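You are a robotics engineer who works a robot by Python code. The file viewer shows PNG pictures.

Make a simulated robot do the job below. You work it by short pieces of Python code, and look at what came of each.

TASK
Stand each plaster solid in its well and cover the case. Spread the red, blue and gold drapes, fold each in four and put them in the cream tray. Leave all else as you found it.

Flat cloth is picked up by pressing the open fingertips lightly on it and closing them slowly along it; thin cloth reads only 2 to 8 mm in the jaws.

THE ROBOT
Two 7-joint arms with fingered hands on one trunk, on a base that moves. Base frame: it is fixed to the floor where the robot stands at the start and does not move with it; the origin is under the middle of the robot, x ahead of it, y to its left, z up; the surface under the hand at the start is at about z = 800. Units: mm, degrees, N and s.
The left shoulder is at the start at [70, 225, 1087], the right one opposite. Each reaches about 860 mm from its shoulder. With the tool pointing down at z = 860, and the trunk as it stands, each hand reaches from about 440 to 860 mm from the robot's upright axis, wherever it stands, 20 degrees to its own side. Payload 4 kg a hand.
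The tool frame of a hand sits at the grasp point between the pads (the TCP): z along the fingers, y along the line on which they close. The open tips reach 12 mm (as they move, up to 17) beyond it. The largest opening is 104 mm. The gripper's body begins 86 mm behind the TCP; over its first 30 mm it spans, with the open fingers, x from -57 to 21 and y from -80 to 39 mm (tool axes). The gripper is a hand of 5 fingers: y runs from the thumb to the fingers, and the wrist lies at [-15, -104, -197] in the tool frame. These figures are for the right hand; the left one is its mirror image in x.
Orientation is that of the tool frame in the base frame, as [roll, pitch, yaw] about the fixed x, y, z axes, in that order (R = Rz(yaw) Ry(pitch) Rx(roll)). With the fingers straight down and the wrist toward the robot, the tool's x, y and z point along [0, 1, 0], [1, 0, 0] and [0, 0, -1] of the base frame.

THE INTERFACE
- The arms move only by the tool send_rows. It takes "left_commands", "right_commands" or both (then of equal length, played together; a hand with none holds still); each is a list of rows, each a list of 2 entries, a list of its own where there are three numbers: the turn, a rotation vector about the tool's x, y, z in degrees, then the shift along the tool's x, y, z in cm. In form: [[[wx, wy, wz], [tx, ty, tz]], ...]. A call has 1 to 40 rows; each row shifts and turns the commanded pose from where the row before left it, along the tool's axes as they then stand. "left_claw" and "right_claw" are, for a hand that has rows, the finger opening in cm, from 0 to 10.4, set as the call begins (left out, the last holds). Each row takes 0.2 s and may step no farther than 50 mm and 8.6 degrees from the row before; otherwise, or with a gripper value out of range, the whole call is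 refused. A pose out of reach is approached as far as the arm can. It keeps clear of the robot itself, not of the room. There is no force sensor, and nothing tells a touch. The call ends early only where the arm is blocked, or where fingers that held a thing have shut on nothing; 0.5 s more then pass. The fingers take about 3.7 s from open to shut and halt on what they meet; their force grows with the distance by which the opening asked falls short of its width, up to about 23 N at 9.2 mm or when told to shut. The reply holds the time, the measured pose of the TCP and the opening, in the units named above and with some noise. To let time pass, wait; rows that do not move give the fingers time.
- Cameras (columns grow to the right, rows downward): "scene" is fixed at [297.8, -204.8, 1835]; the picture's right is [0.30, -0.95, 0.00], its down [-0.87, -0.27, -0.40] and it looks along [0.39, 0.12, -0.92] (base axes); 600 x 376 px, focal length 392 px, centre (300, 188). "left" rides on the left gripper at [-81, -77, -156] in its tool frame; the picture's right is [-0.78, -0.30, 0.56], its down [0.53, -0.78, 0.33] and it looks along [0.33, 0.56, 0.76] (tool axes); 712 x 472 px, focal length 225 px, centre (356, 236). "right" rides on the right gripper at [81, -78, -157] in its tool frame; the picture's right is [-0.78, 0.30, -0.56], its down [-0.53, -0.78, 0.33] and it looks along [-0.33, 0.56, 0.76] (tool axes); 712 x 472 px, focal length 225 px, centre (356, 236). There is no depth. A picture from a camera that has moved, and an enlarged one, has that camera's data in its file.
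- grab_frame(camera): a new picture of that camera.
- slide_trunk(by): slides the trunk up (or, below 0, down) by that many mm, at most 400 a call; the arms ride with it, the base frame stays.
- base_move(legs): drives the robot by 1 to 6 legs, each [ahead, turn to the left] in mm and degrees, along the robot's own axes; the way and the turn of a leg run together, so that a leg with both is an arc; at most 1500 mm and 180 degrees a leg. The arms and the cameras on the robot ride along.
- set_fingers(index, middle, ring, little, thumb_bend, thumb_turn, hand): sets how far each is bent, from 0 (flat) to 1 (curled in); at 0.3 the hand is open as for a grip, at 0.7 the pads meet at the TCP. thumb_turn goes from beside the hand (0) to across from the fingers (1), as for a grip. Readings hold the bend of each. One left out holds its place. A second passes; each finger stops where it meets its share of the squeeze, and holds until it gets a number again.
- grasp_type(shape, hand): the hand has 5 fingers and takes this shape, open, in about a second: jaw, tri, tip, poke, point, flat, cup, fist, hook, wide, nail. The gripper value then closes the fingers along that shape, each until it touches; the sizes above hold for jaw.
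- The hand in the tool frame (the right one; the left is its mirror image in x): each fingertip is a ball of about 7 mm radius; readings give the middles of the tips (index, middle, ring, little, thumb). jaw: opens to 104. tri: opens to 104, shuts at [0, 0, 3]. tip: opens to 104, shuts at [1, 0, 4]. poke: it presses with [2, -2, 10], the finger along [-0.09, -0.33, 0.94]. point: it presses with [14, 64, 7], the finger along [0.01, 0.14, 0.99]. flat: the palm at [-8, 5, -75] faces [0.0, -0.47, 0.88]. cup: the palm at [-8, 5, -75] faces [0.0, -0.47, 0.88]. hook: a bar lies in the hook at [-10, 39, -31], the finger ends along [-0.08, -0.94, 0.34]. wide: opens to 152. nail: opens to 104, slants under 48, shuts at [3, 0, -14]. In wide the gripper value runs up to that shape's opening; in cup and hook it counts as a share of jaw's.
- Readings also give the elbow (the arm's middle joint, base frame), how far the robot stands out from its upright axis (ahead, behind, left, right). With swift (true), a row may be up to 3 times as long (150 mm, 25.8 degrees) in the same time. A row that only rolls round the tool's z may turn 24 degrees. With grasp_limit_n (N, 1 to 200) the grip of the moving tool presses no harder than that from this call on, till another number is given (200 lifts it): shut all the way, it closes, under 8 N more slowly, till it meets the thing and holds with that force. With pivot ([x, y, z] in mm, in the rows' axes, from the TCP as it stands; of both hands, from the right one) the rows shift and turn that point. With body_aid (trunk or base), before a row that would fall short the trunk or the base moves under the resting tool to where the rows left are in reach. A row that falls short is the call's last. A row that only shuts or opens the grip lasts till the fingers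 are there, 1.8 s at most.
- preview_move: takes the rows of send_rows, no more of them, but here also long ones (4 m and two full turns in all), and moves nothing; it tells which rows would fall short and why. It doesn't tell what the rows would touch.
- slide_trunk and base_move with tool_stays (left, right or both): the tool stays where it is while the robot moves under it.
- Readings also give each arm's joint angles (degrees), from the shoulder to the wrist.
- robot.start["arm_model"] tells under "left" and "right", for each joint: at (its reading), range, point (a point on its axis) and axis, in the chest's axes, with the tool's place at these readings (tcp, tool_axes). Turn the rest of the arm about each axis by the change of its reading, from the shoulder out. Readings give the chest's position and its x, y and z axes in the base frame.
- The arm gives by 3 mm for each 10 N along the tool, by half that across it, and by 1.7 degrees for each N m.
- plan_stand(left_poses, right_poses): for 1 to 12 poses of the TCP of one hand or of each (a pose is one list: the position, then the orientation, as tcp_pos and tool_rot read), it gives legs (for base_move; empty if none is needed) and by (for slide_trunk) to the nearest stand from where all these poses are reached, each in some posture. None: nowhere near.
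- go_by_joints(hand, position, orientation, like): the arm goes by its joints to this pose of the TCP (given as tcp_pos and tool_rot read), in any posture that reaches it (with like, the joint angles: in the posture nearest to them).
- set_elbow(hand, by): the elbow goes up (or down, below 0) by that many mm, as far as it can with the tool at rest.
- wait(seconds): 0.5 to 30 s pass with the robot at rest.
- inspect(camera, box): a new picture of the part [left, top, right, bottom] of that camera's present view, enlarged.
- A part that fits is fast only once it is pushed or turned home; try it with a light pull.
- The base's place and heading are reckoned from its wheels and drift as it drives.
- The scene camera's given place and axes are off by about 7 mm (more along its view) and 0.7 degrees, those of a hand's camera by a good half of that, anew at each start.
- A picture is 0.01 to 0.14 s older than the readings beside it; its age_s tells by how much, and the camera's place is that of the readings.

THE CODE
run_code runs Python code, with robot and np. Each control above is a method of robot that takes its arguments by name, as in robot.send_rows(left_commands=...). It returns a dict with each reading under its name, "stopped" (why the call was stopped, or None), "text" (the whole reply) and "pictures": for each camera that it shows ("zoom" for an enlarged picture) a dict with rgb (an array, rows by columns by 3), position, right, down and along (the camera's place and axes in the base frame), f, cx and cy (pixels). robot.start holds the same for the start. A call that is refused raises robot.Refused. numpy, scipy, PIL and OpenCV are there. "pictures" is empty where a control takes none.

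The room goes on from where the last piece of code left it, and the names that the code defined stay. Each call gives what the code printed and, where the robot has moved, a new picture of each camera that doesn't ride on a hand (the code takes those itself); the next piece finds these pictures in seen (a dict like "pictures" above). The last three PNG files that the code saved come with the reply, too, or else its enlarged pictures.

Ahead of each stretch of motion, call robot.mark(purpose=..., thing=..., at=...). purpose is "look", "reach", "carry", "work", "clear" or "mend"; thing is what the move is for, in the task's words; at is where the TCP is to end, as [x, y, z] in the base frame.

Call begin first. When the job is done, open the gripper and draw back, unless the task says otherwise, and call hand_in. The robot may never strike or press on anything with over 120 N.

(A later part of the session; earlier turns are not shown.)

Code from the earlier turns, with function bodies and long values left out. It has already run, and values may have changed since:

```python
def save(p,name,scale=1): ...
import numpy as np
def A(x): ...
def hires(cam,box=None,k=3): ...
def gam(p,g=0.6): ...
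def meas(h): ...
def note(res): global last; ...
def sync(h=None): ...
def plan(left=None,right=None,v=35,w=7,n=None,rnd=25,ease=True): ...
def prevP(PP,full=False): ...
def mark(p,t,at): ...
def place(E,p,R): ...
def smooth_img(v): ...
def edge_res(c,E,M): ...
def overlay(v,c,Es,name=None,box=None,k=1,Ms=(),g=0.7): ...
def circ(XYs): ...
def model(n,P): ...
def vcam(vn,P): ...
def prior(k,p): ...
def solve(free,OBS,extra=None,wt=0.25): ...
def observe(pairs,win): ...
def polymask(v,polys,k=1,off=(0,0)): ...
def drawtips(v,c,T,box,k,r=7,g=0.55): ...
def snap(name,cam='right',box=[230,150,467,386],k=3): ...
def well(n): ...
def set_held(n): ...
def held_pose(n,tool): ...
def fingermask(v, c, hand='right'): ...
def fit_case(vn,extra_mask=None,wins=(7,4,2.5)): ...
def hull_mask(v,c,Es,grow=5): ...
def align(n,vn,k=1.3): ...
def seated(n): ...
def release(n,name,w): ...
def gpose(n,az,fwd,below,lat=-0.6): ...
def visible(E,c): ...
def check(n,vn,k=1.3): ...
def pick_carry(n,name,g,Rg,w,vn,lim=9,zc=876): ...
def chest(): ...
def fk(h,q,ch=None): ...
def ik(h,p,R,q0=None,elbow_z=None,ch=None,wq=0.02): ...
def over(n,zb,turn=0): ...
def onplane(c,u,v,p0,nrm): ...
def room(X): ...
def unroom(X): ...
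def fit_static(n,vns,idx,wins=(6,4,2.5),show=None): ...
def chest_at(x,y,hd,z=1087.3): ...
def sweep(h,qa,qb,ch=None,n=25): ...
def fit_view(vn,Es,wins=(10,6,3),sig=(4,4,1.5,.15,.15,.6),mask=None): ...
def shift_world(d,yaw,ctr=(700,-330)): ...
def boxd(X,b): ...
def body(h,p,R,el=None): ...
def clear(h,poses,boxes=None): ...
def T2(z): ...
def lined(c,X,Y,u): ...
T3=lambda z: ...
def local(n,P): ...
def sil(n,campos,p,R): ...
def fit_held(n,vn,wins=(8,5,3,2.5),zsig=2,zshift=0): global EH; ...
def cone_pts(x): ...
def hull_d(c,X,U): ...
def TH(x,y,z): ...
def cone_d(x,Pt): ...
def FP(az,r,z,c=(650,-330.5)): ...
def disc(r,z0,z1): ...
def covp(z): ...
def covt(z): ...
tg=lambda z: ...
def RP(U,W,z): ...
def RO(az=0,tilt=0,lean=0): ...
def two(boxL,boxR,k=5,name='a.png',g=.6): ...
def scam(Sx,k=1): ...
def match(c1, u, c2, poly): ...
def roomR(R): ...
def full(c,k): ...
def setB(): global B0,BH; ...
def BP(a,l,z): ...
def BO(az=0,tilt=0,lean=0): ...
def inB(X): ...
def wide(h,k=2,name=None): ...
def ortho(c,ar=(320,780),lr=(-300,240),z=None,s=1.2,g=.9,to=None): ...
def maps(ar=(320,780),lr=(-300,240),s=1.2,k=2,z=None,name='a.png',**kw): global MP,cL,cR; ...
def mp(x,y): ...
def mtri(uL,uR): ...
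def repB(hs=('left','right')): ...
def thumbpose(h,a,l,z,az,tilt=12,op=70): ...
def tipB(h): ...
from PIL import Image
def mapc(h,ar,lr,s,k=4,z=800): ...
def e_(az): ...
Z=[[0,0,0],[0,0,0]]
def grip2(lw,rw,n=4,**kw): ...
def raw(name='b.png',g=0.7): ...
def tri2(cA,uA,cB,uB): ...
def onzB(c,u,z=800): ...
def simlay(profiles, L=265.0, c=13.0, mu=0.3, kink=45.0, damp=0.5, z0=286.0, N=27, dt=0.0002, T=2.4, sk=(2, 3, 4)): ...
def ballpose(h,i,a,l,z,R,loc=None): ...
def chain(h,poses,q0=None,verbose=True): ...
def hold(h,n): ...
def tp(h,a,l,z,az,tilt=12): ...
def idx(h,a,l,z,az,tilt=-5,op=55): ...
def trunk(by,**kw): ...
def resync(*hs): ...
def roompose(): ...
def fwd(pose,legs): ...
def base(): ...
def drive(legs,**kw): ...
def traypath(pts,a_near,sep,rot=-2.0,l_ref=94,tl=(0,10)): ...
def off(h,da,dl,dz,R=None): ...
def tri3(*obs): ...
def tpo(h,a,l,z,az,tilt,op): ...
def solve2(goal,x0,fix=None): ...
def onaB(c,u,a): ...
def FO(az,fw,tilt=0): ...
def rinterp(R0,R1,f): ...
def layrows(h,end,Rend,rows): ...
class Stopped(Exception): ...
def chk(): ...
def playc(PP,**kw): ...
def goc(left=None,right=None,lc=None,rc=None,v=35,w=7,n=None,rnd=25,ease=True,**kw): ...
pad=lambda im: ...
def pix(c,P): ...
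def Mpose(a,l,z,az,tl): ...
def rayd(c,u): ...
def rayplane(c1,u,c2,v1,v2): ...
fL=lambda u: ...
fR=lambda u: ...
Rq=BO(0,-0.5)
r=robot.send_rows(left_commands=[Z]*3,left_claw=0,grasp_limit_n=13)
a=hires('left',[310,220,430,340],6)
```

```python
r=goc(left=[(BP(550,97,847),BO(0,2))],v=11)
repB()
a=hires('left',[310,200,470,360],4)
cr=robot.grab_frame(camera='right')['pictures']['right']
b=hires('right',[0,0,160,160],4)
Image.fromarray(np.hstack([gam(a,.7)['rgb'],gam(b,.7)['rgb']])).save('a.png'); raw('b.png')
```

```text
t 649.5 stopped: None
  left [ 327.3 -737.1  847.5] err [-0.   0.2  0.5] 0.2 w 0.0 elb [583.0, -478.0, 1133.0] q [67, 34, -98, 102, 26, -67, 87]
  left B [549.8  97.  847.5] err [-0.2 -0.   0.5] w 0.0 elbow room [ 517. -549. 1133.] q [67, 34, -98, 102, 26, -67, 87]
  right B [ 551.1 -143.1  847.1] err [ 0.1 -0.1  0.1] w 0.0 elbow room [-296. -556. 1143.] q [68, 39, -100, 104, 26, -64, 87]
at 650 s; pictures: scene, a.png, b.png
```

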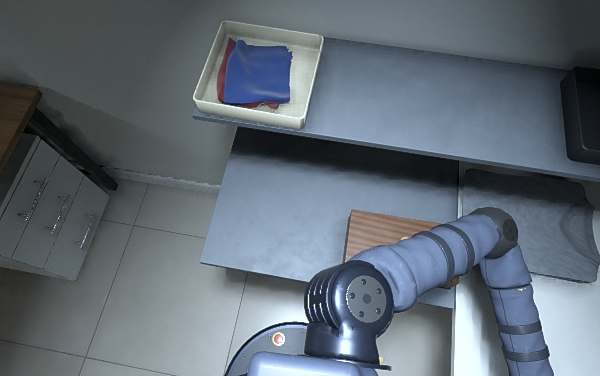

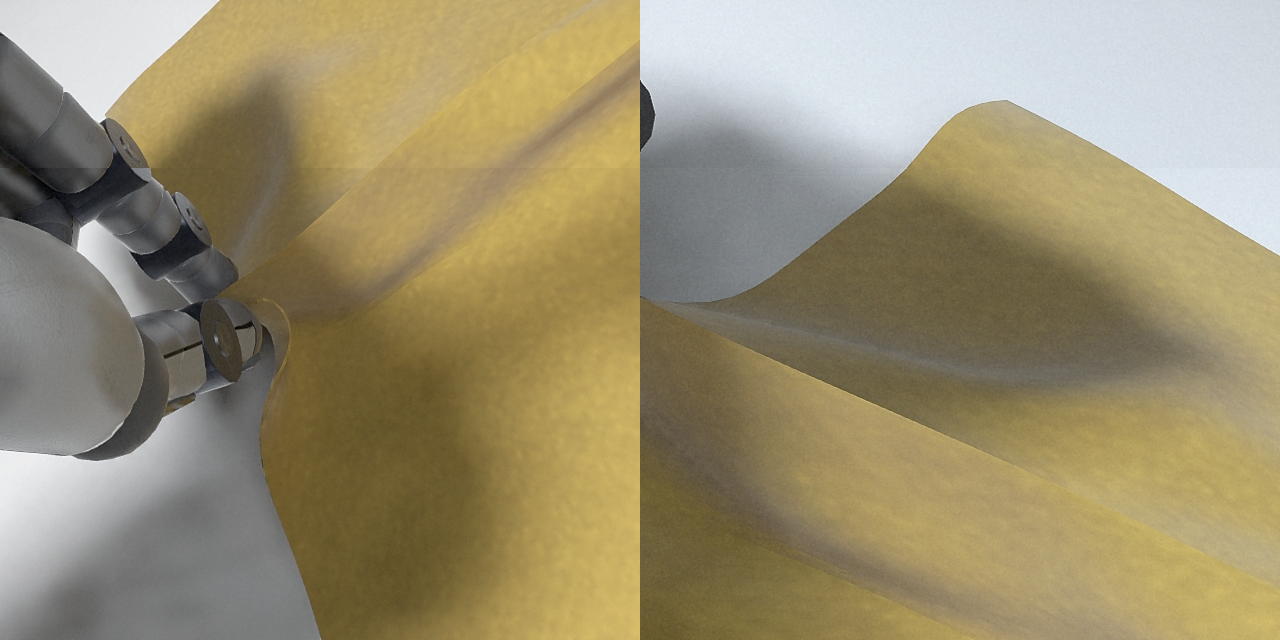

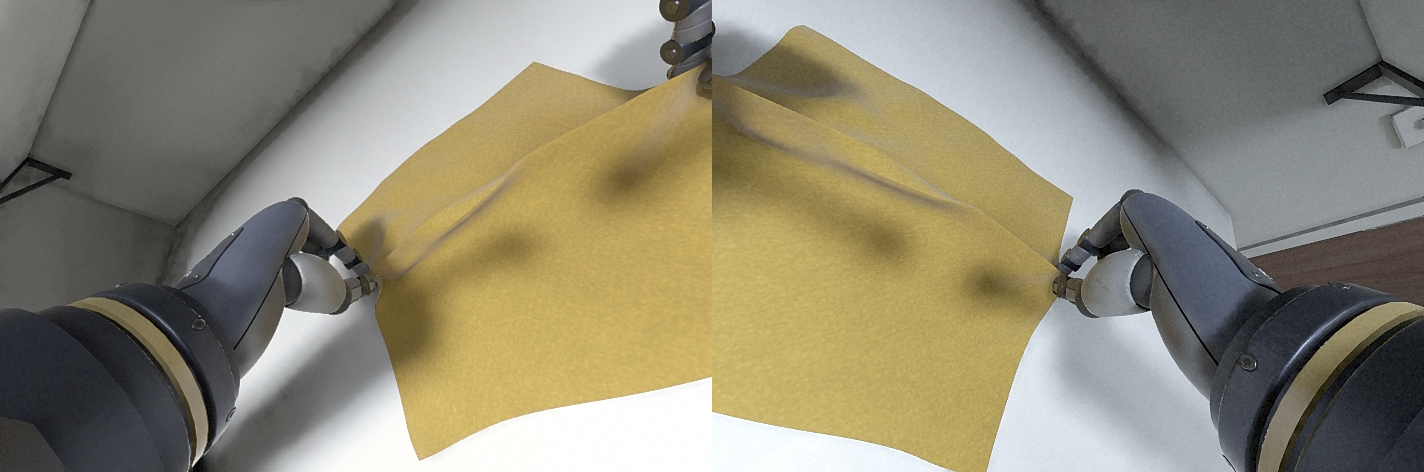

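```python
mark('mend','gold drape: pinch its left edge at the middle',BP(548,100,811))
r=goc(left=[(BP(560,99,824),BO(0,0))],v=11)
r=robot.send_rows(left_commands=[Z]*1,left_claw=3.0); note(r); sync('left')
r=goc(left=[(BP(553,102,842),BO(0,0))],n=4,lc=52); sync('left')
repB(('left',))
maps(ar=(370,740),lr=(-190,170),s=1.8,z=802)
a=hires('left',[330,220,450,360],6); save(gam(a,.7),'b.png')
```

```text
t 650.9 stopped: None
  left [ 330.9 -746.8  823.8] err [ 0.   0.  -0.2] 0.3 w 0.0 elb [575.0, -480.0, 1124.0] q [66, 33, -98, 96, 28, -63, 84]
t 653.4 stopped: None
  left [ 333.  -739.3  843.1] err [0.2 0.1 1.1] 0.4 w 50.2 elb [583.0, -478.0, 1132.0] q [67, 34, -97, 100, 29, -66, 84]
  left B [552.9 102.3 843.1] err [0. 0. 0.] w 50.2 elbow room [ 517. -549. 1132.] q [67, 34, -97, 100, 29, -66, 84]
at 653 s; pictures: scene, a.png, b.png
```

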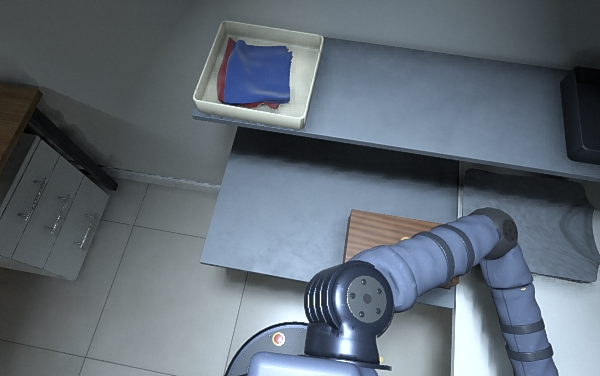

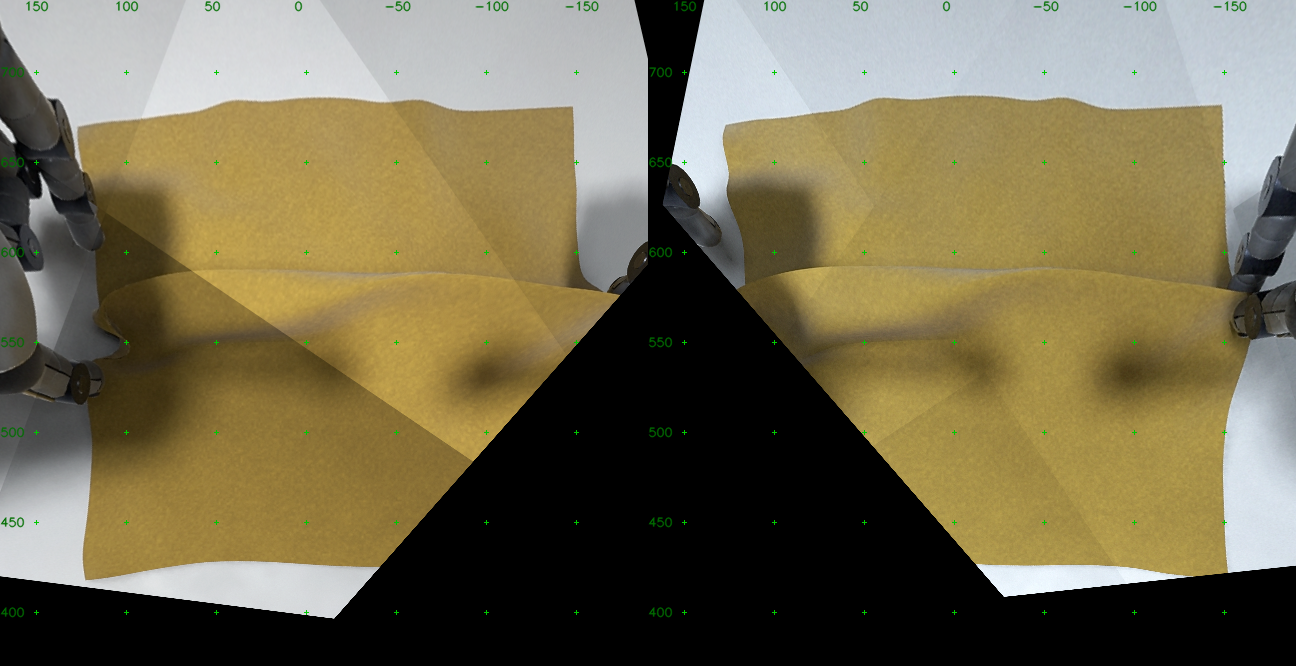

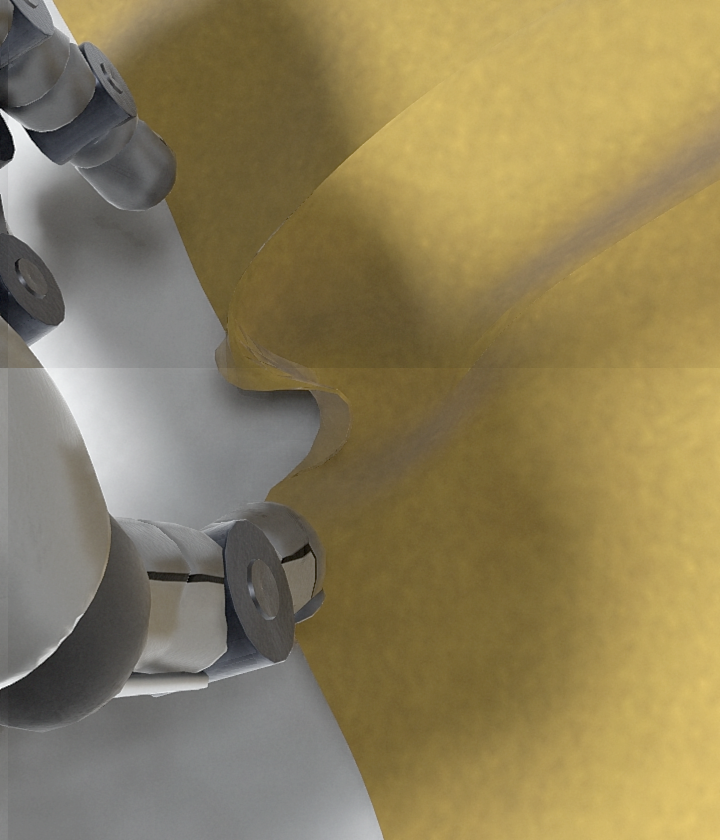

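```python
for ln in (-6,6):
    R=BO(0,-0.5,ln); print(ln,np.round(inB(BP(549,80,812)+R@A([-81,-77,-156]))), np.round(inB(meas('right')[0]+meas('right')[1]@A([81,-78,-157]))))
```

```text
-6 [473.  16. 976.] [ 469.  -60. 1001.]
6 [473. -17. 959.] [ 469.  -60. 1001.]
at 653 s; pictures: none, as the robot has not moved
```

```python
Rq=BO(0,-0.5,-6)
r=goc(left=[(BP(550,82,840),Rq)],n=3,lc=42); sync('left')
r=goc(left=[(BP(550,80,809.5),Rq)],v=9)
repB(('left',)); print(tipB('left'))
a=hires('left',[310,210,440,340],5); i1=gam(a,.7)['rgb']
r=robot.send_rows(left_commands=[Z]*3,left_claw=0,grasp_limit_n=13); note(r); print(r['stopped'])
repB(('left',)); print(tipB('left'))
a=hires('left',[310,210,440,340],5); i2=gam(a,.7)['rgb']
Image.fromarray(np.hstack([i1,i2])).save('b.png')
maps(ar=(370,740),lr=(-190,170),s=1.8,z=801.5)
```

```text
t 654.5 stopped: None
  left [ 312.2 -739.4  839.1] err [-0.3  0.2 -0.9] 0.2 w 41.2 elb [583.0, -474.0, 1126.0] q [66, 34, -97, 100, 28, -61, 87]
t 655.8 stopped: None
  left [ 310.3 -740.5  811.9] err [-0.3 -0.6  2.4] 0.4 w 42.1 elb [575.0, -473.0, 1110.0] q [63, 33, -97, 96, 25, -59, 88]
  left B [550.5  79.7 811.9] err [ 0.5 -0.3  2.4] w 42.1 elbow room [ 510. -543. 1110.] q [63, 33, -97, 96, 25, -59, 88]
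[[576.8  79.8 807.8]
 [521.5  78.4 809.4]]
None
  left B [550.7  79.4 812.5] err [ 0.7 -0.6  3. ] w 0.0 elbow room [ 510. -543. 1111.] q [63, 33, -97, 96, 25, -59, 88]
[[554.4  76.2 808. ]
 [542.3  78.7 807.9]]
at 659 s; pictures: scene, b.png, a.png
```

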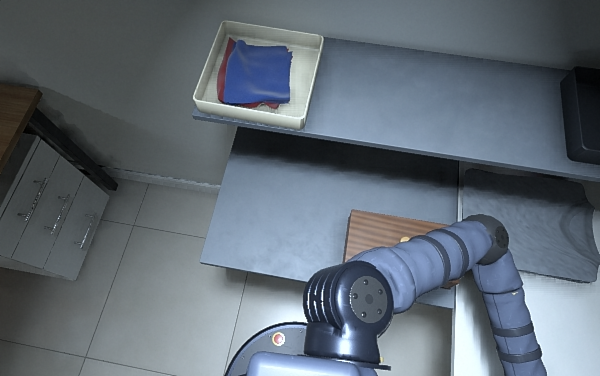

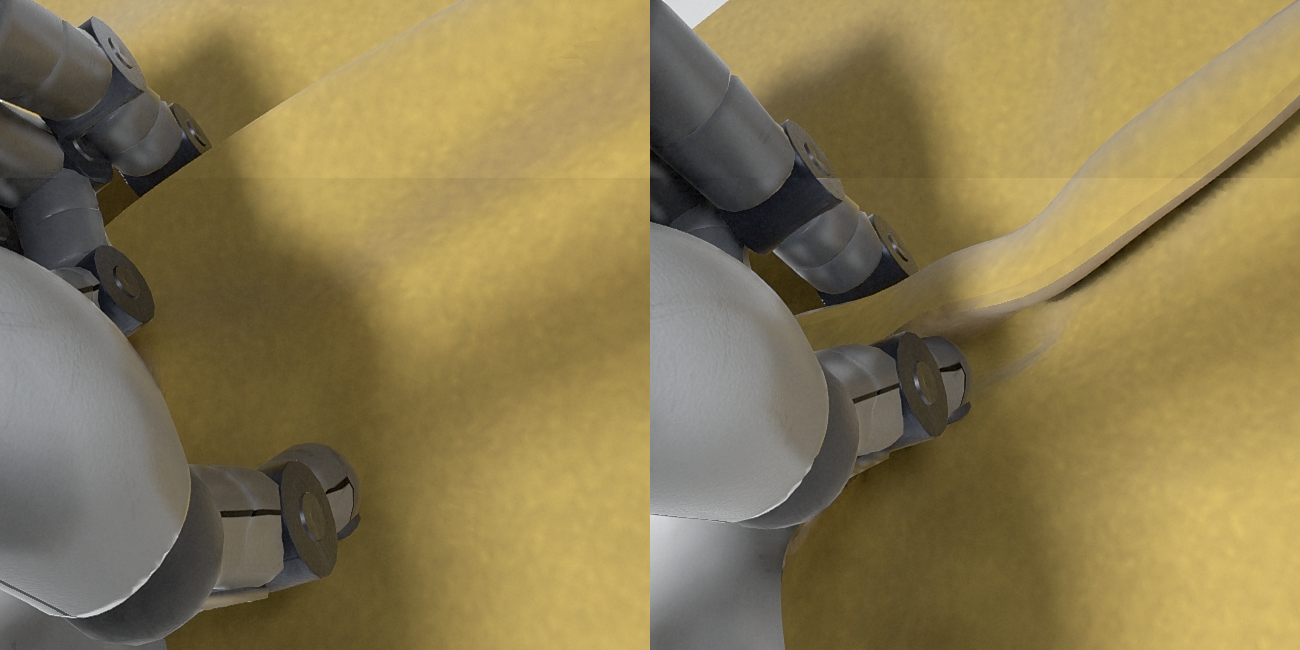

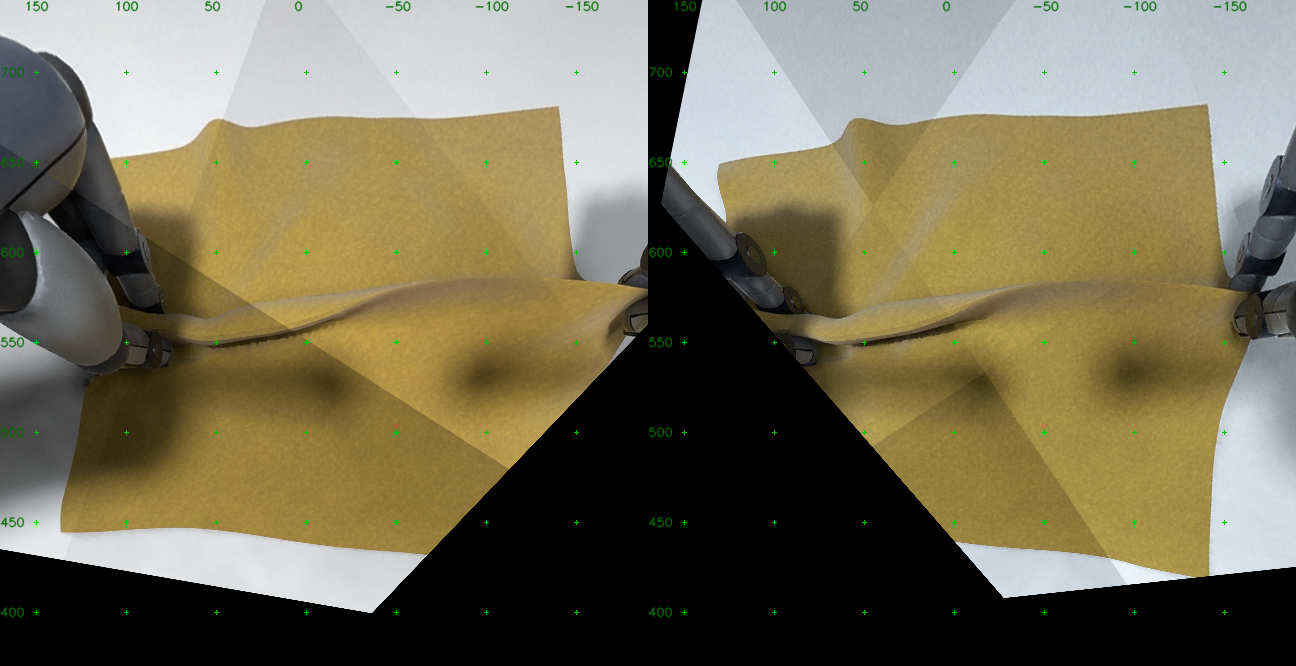

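```python
mark('work','gold drape: first fold',BP(640,80,942))
LLp=[(BP(572,81,885),BO(0,6,-6)),(BP(640,81,942),BO(0,14,-6))]; RRp=[(BP(572,-143,915),BO(0,6)),(BP(640,-143,972),BO(0,14))]
PP=plan(left=LLp,right=RRp,v=16); assert prevP(PP)
r=playc(PP); repB()
cl=robot.grab_frame(camera='left')['pictures']['left']; cr=robot.grab_frame(camera='right')['pictures']['right']
im=np.hstack([cl['rgb'][:,356:],cr['rgb'][:,:356]]); Image.fromarray((255*(im/255)**0.8).astype(np.uint8)).resize((1424,944),Image.LANCZOS).save('a.png')
```

```text
preview 13 rows: every row is in reach
t 662.3 stopped: None
  left [ 324.7 -828.4  941.9] err [-0.9  0.2 -0.1] 0.2 w 0.0 elb [581.0, -491.0, 1161.0] q [73, 33, -92, 97, 24, -60, 84]
  right [ 104.3 -863.5  971.9] err [-0.1  0.2 -0.1] 0.2 w 0.0 elb [-218.0, -606.0, 1194.0] q [80, 39, -95, 101, 29, -63, 80]
  left B [639.6  80.1 941.9] err [-0.4 -0.9 -0.1] w 0.0 elbow room [ 513. -561. 1161.] q [73, 33, -92, 97, 24, -60, 84]
  right B [ 639.8 -143.   971.9] err [-0.2 -0.  -0.1] w 0.0 elbow room [-294. -573. 1194.] q [80, 39, -95, 101, 29, -63, 80]
at 662 s; pictures: scene, a.png
```

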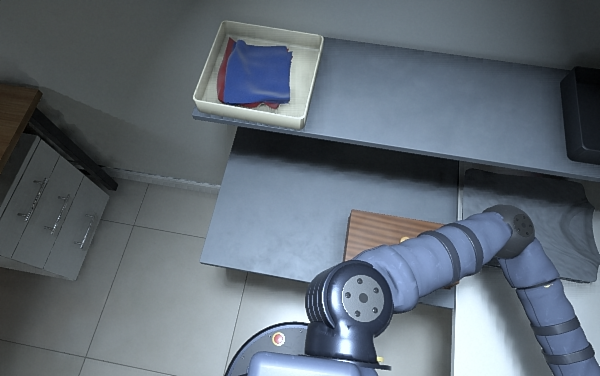

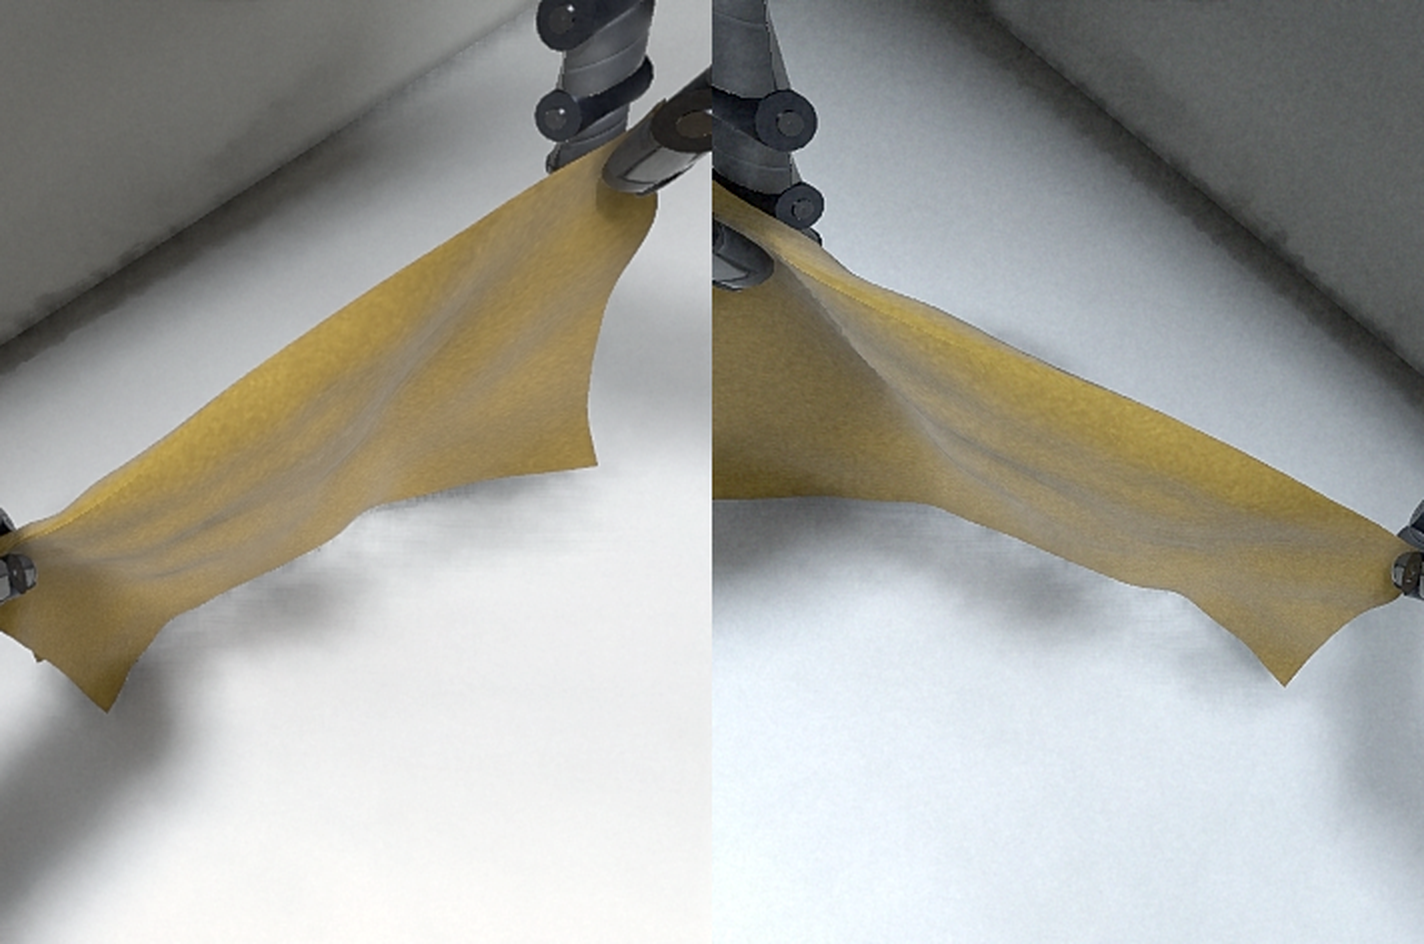

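```python
print('NR',tri3((cl,fL((598,465))),(cr,fR((1285,686)))))
print('k1',tri3((cl,fL((368,510))),(cr,fR((1170,590)))),'k2',tri3((cl,fL((175,615))),(cr,fR((930,505)))))
for z in (820,830,840): print(z,'NL',onzB(cl,fL((108,712)),z),'FL',onzB(cl,fL((38,662)),z))
```

```text
NR (array([ 631.9, -164.7,  799.7]), [0.6, 0.6])
k1 (array([645.8, -70.8, 826.6]), [0.8, 0.8]) k2 (array([632.5,  37.9, 835.7]), [2.0, 2.0])
820 NL [608.5  95.7 820. ] FL [650.3 128.9 820. ]
830 NL [605.4  92.7 830. ] FL [645.6 124.7 830. ]
840 NL [602.2  89.8 840. ] FL [640.8 120.4 840. ]
at 662 s; pictures: none, as the robot has not moved
```

```python
pr_=[(624,951),(592,938),(558,921),(527,888),(500,857),(478,834),(463,822)]
pl_=[(624,921),(592,908),(558,891),(527,859),(506,835),(497,824),(492,821)]
tl=np.linspace(14,24,8)[1:]
LL=[(BP(a_,81,z_),BO(0,t_,-6)) for (a_,z_),t_ in zip(pl_,tl)]; RR=[(BP(a_,-143,z_),BO(0,t_)) for (a_,z_),t_ in zip(pr_,tl)]
PP={'left':LL,'right':RR}; assert prevP(PP)
r=playc(PP); repB()
maps(ar=(400,700),lr=(-200,170),s=1.8,z=804)
raw('b.png')
```

```text
preview 7 rows: every row is in reach
t 665.8 stopped: None
  left [ 302.3 -682.2  820.8] err [-0.2  0.3 -0.2] 0.2 w 0.0 elb [589.0, -426.0, 1068.0] q [51, 37, -103, 112, -19, -73, 108]
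  right [  76.6 -688.2  822.5] err [-0.1  0.7  0.5] 0.4 w 0.0 elb [-248.0, -543.0, 1087.0] q [53, 43, -109, 118, -20, -79, 108]
  left B [491.7  80.9 820.8] err [-0.3 -0.1 -0.2] w 0.0 elbow room [ 530. -498. 1068.] q [51, 37, -103, 112, -19, -73, 108]
  right B [ 462.3 -143.   822.5] err [-0.7  0.   0.5] w 0.0 elbow room [-315. -507. 1087.] q [53, 43, -109, 118, -20, -79, 108]
at 666 s; pictures: scene, a.png, b.png
```

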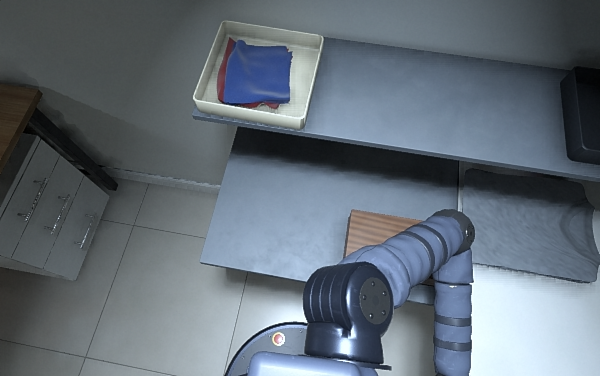

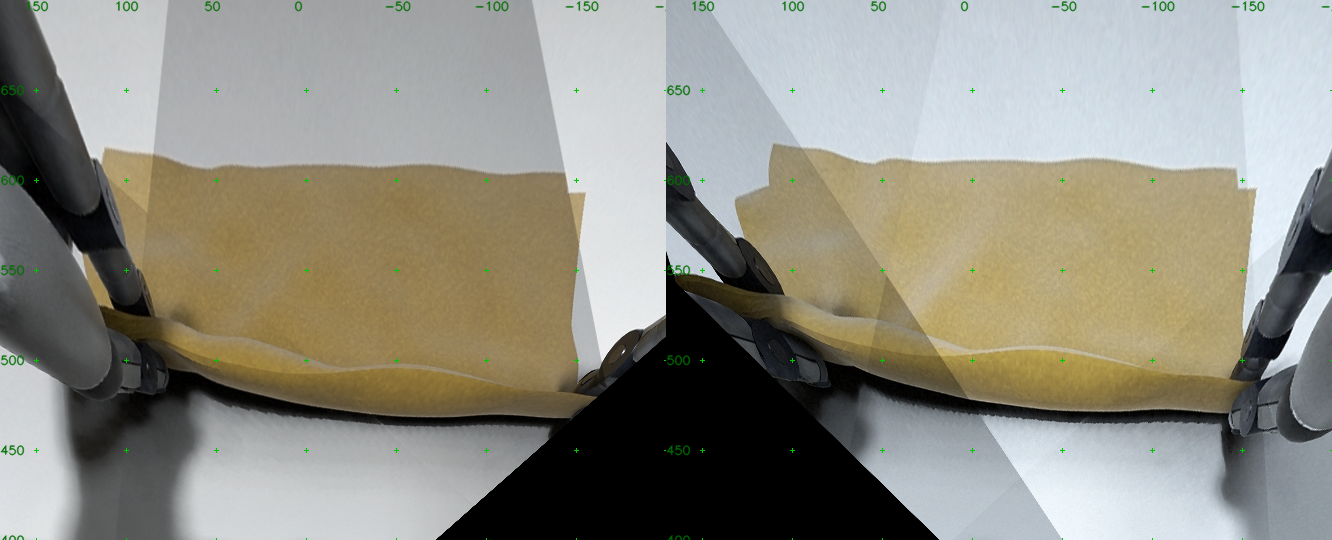

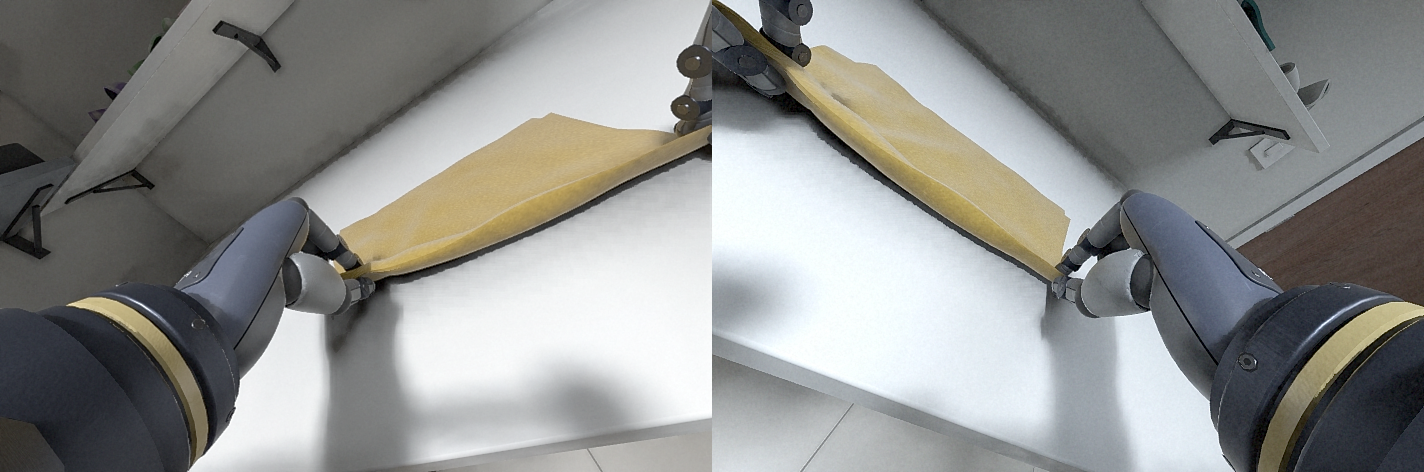

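```python
r=grip2(34,34,2); sync('left'); sync('right')
LLp=[(BP(480,83,820),BO(0,8,-6)),(BP(462,85,816.5),BO(0,0,-6)),(BP(415,87,816.5),BO(0,0,-6))]
RRp=[(BP(455,-143,821),BO(0,8)),(BP(443,-141,816.5),BO(0,0)),(BP(415,-141,816.5),BO(0,0))]
PP=plan(left=LLp,right=RRp,v=12,rnd=6); assert prevP(PP)
r=playc(PP); repB()
LLp=[(BP(418,95,850),BO(0,0,-3)),(BP(500,130,900),BO(-10,0))]; RRp=[(BP(418,-145,850),BO(0,0)),(BP(500,-160,900),BO(10,0))]
r=goc(left=LLp,right=RRp,v=25)
maps(ar=(400,680),lr=(-200,170),s=1.8,z=803)
raw('b.png')
```

```text
stopped None
preview 10 rows: every row is in reach
t 670.3 stopped: None
  left [ 296.5 -605.8  815.8] err [ 0.2 -0.3 -0.7] 0.4 w 34.6 elb [607.0, -426.0, 1092.0] q [55, 41, -101, 122, 10, -74, 101]
  right [  71.  -642.3  815.6] err [-0.2 -1.2 -0.9] 0.5 w 33.8 elb [-254.0, -557.0, 1115.0] q [60, 45, -106, 123, 11, -75, 99]
  left B [415.3  87.1 815.8] err [ 0.3  0.1 -0.7] w 34.6 elbow room [ 548. -500. 1092.] q [55, 41, -101, 122, 10, -74, 101]
  right B [ 416.1 -141.3  815.6] err [ 1.1 -0.3 -0.9] w 33.8 elbow room [-323. -520. 1115.] q [60, 45, -106, 123, 11, -75, 99]
t 672.3 stopped: None
  left [ 352.6 -683.1  898.9] err [ 0.5 -0.4 -1.1] 0.4 w 34.6 elb [636.0, -434.0, 1165.0] q [71, 47, -97, 118, 32, -65, 76]
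  right [  65.4 -728.7  900.2] err [-0.3 -0.6  0.2] 0.4 w 33.8 elb [-274.0, -567.0, 1183.0] q [75, 50, -101, 118, 33, -61, 76]
at 672 s; pictures: scene, a.png, b.png
```

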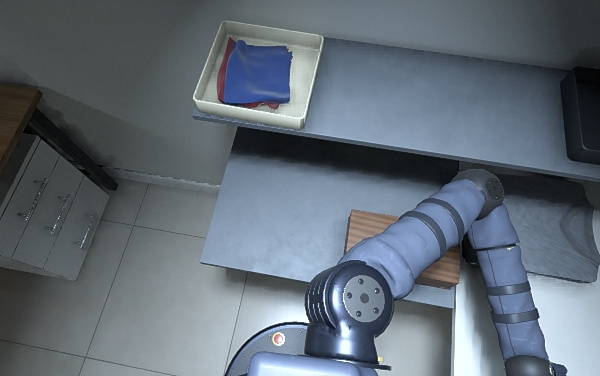

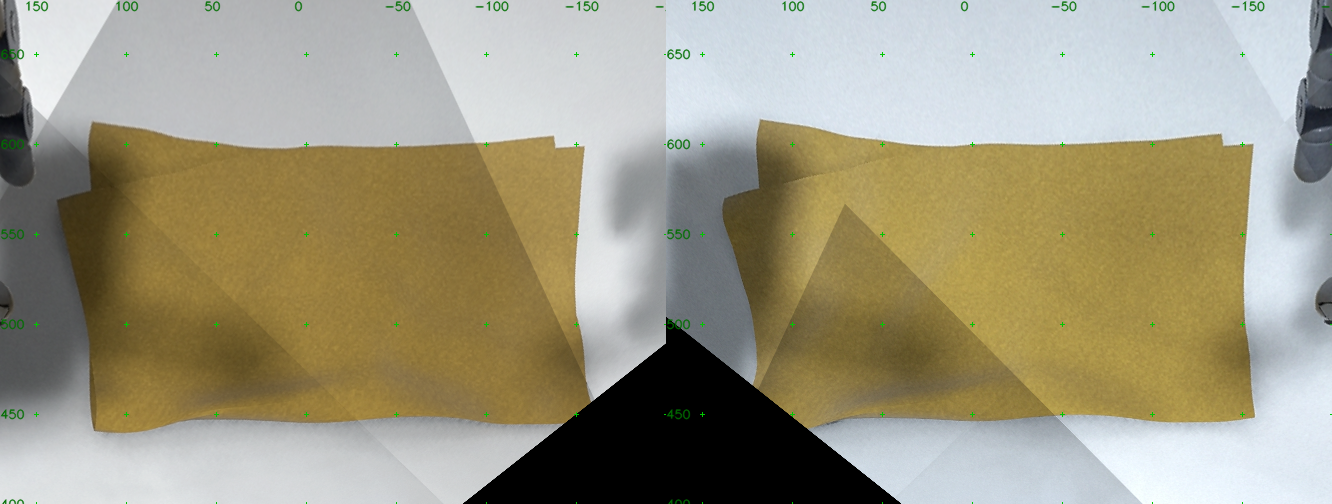

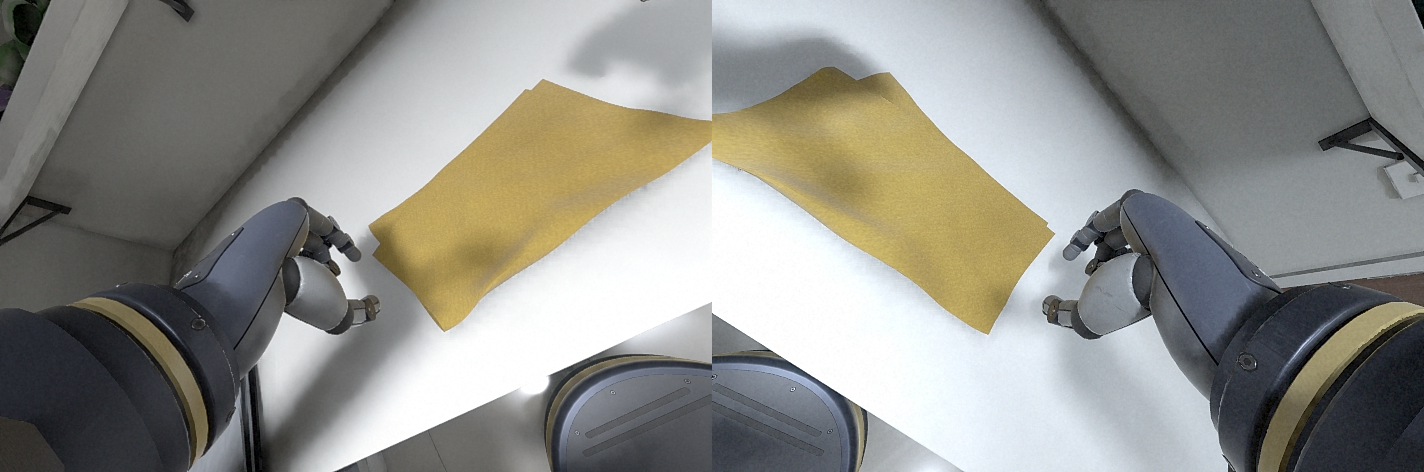

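```python
T=np.array([562.5,131.]); I=np.array([606.,113.5]); d=I-T; az=np.degrees(np.arctan2(d[1],d[0])); op=np.linalg.norm(d)-14; C=(T+I)/2; print(az,op)
Rq=BO(az,-0.7)
mark('mend','gold drape: square the first fold',BP(C[0],C[1],810))
r=goc(left=[(BP(C[0]-3,C[1]+1,835),Rq),(BP(C[0],C[1],818),Rq)],v=20,lc=op)
eL=inB(meas('left')[0])[2]-818; print(eL,tipB('left'))
r=goc(left=[(BP(C[0],C[1],809.3-eL),Rq)],n=2)
repB(('left',)); print(tipB('left'))
a=hires('left',[310,215,430,345],6); save(gam(a,.7),'a.png')
```

```text
-21.914866327191724 32.88816481800072
t 674.5 stopped: None
  left [ 357.9 -768.   817.3] err [ 0.3 -0.9 -0.7] 0.2 w 33.4 elb [596.0, -470.0, 1141.0] q [69, 37, -100, 89, 40, -41, 56]
-0.7000000000000455 [[607.4 113.2 813.5]
 [562.3 131.7 814.6]]
t 675.2 stopped: None
  left [ 357.6 -767.8  812.4] err [-0.  -0.7  2.4] 0.5 w 33.5 elb [594.0, -469.0, 1138.0] q [68, 37, -100, 89, 39, -40, 56]
  left B [584.9 122.1 812.4] err [ 0.7 -0.1  2.4] w 33.5 elbow room [ 529. -541. 1138.] q [68, 37, -100, 89, 39, -40, 56]
[[606.6 114.5 808.9]
 [562.1 131.3 809.6]]
at 675 s; pictures: scene, a.png
```

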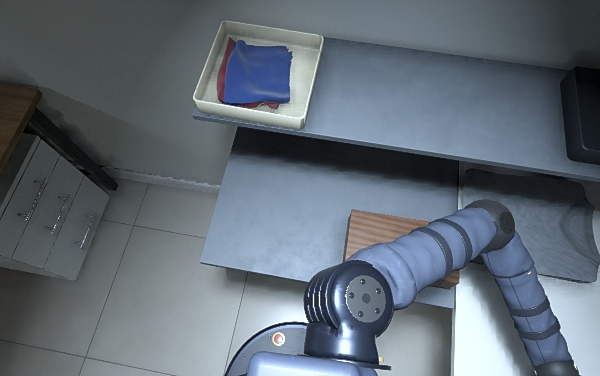

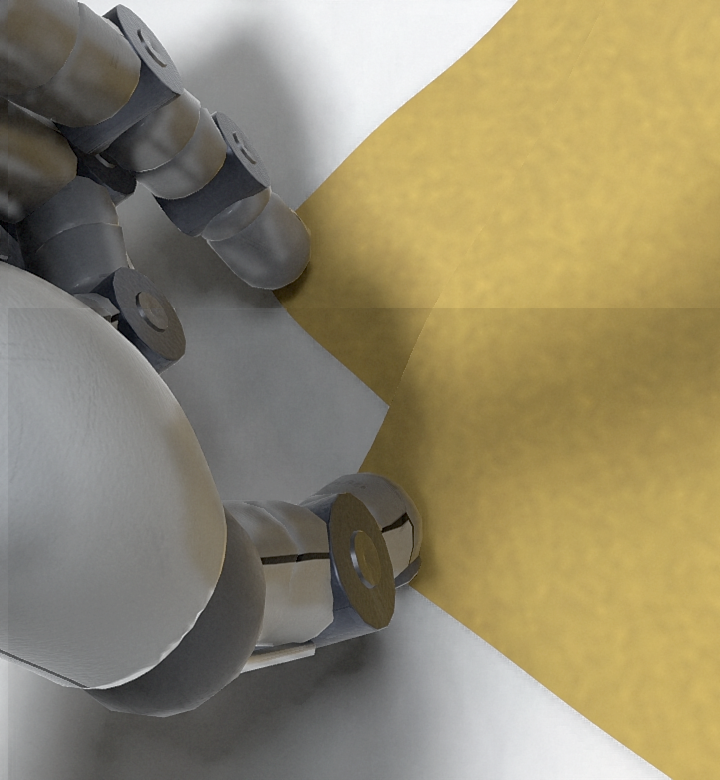

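```python
u=np.array([np.cos(np.radians(az)),np.sin(np.radians(az))])
PP=plan(left=[off('left',16*u[0],16*u[1],0)],n=6,ease=False)
try:
    r=playc(PP,lc=0)
except Exception as e: print('stop',e); sync('left')
repB(('left',)); print(tipB('left'))
maps(ar=(400,680),lr=(-200,170),s=1.8,z=803)
a=hires('left',[300,200,480,380],4); b=hires('right',[60,30,240,210],4)
Image.fromarray(np.hstack([gam(a,.8)['rgb'],gam(b,.8)['rgb']])).save('b.png')
```

```text
t 676.9 stopped: None
  left [ 353.9 -784.1  812.6] err [-0.2 -1.4  2.6] 0.5 w 0.0 elb [583.0, -481.0, 1141.0] q [69, 34, -102, 85, 41, -39, 55]
  left B [600.4 115.9 812.6] err [ 1.3 -0.4  2.6] w 0.0 elbow room [ 517. -552. 1141.] q [69, 34, -102, 85, 41, -39, 55]
[[605.7 112.2 808.5]
 [594.8 118.  809.4]]
at 678 s; pictures: scene, a.png, b.png
```

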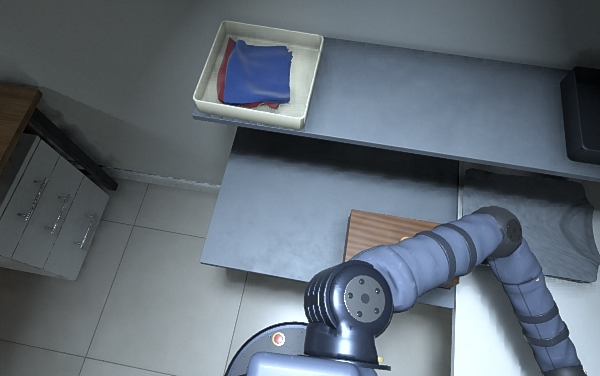

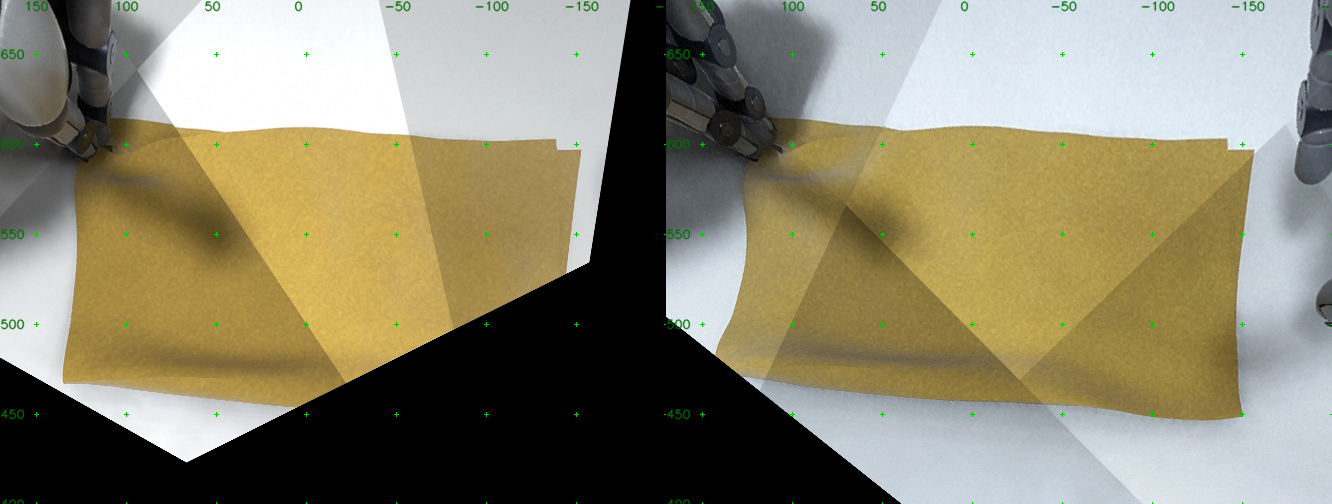

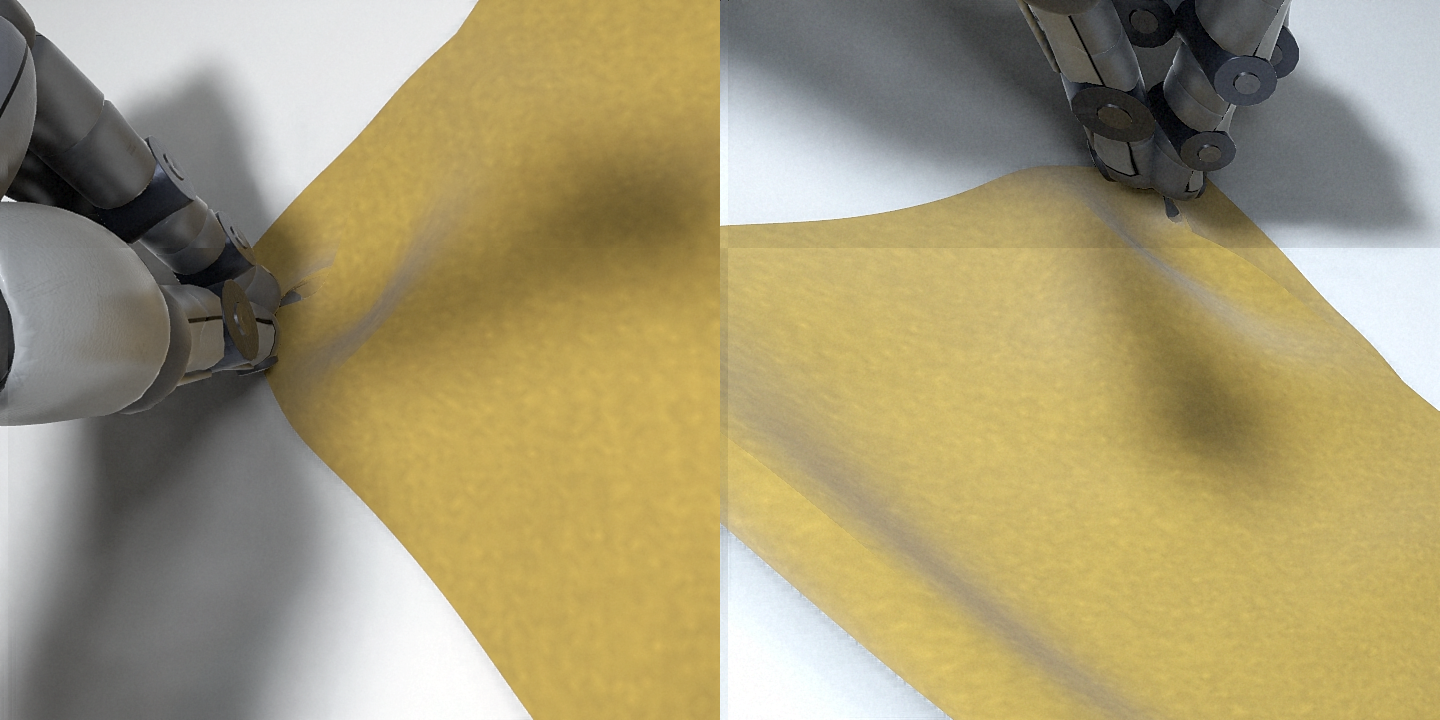

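```python
r=goc(left=[off('left',0,0,7)],n=1)
r=robot.send_rows(left_commands=[Z]*1,left_claw=2.2); note(r); sync('left')
r=goc(left=[off('left',-2,2,22),(BP(570,150,890),BO(-25,0))],v=22)
maps(ar=(400,680),lr=(-200,170),s=1.8,z=803)
cl=robot.grab_frame(camera='left')['pictures']['left']; cr=robot.grab_frame(camera='right')['pictures']['right']
pl=pix(cl,BP(560,100,803)); pr=pix(cr,BP(560,100,803))
a=hires('left',[int(pl[0]-70),int(pl[1]-80),int(pl[0]+70),int(pl[1]+100)],4); b=hires('right',[max(0,int(pr[0]-110)),max(0,int(pr[1]-70)),max(0,int(pr[0]-110))+200,max(0,int(pr[1]-70))+180],4)
Image.fromarray(np.hstack([gam(a,.8)['rgb'],gam(b,.8)['rgb']])).save('b.png')
```

```text
t 678.4 stopped: None
  left [ 354.3 -783.3  816.5] err [ 0.2 -0.6 -0.5] 0.3 w 0.0 elb [585.0, -480.0, 1143.0] q [70, 34, -101, 85, 42, -40, 54]
t 681.4 stopped: None
  left [ 383.4 -748.6  889.7] err [ 0.6  0.1 -0.3] 0.4 w 23.9 elb [634.0, -444.0, 1189.0] q [78, 46, -102, 101, 49, -43, 48]
at 681 s; pictures: scene, a.png, b.png
```

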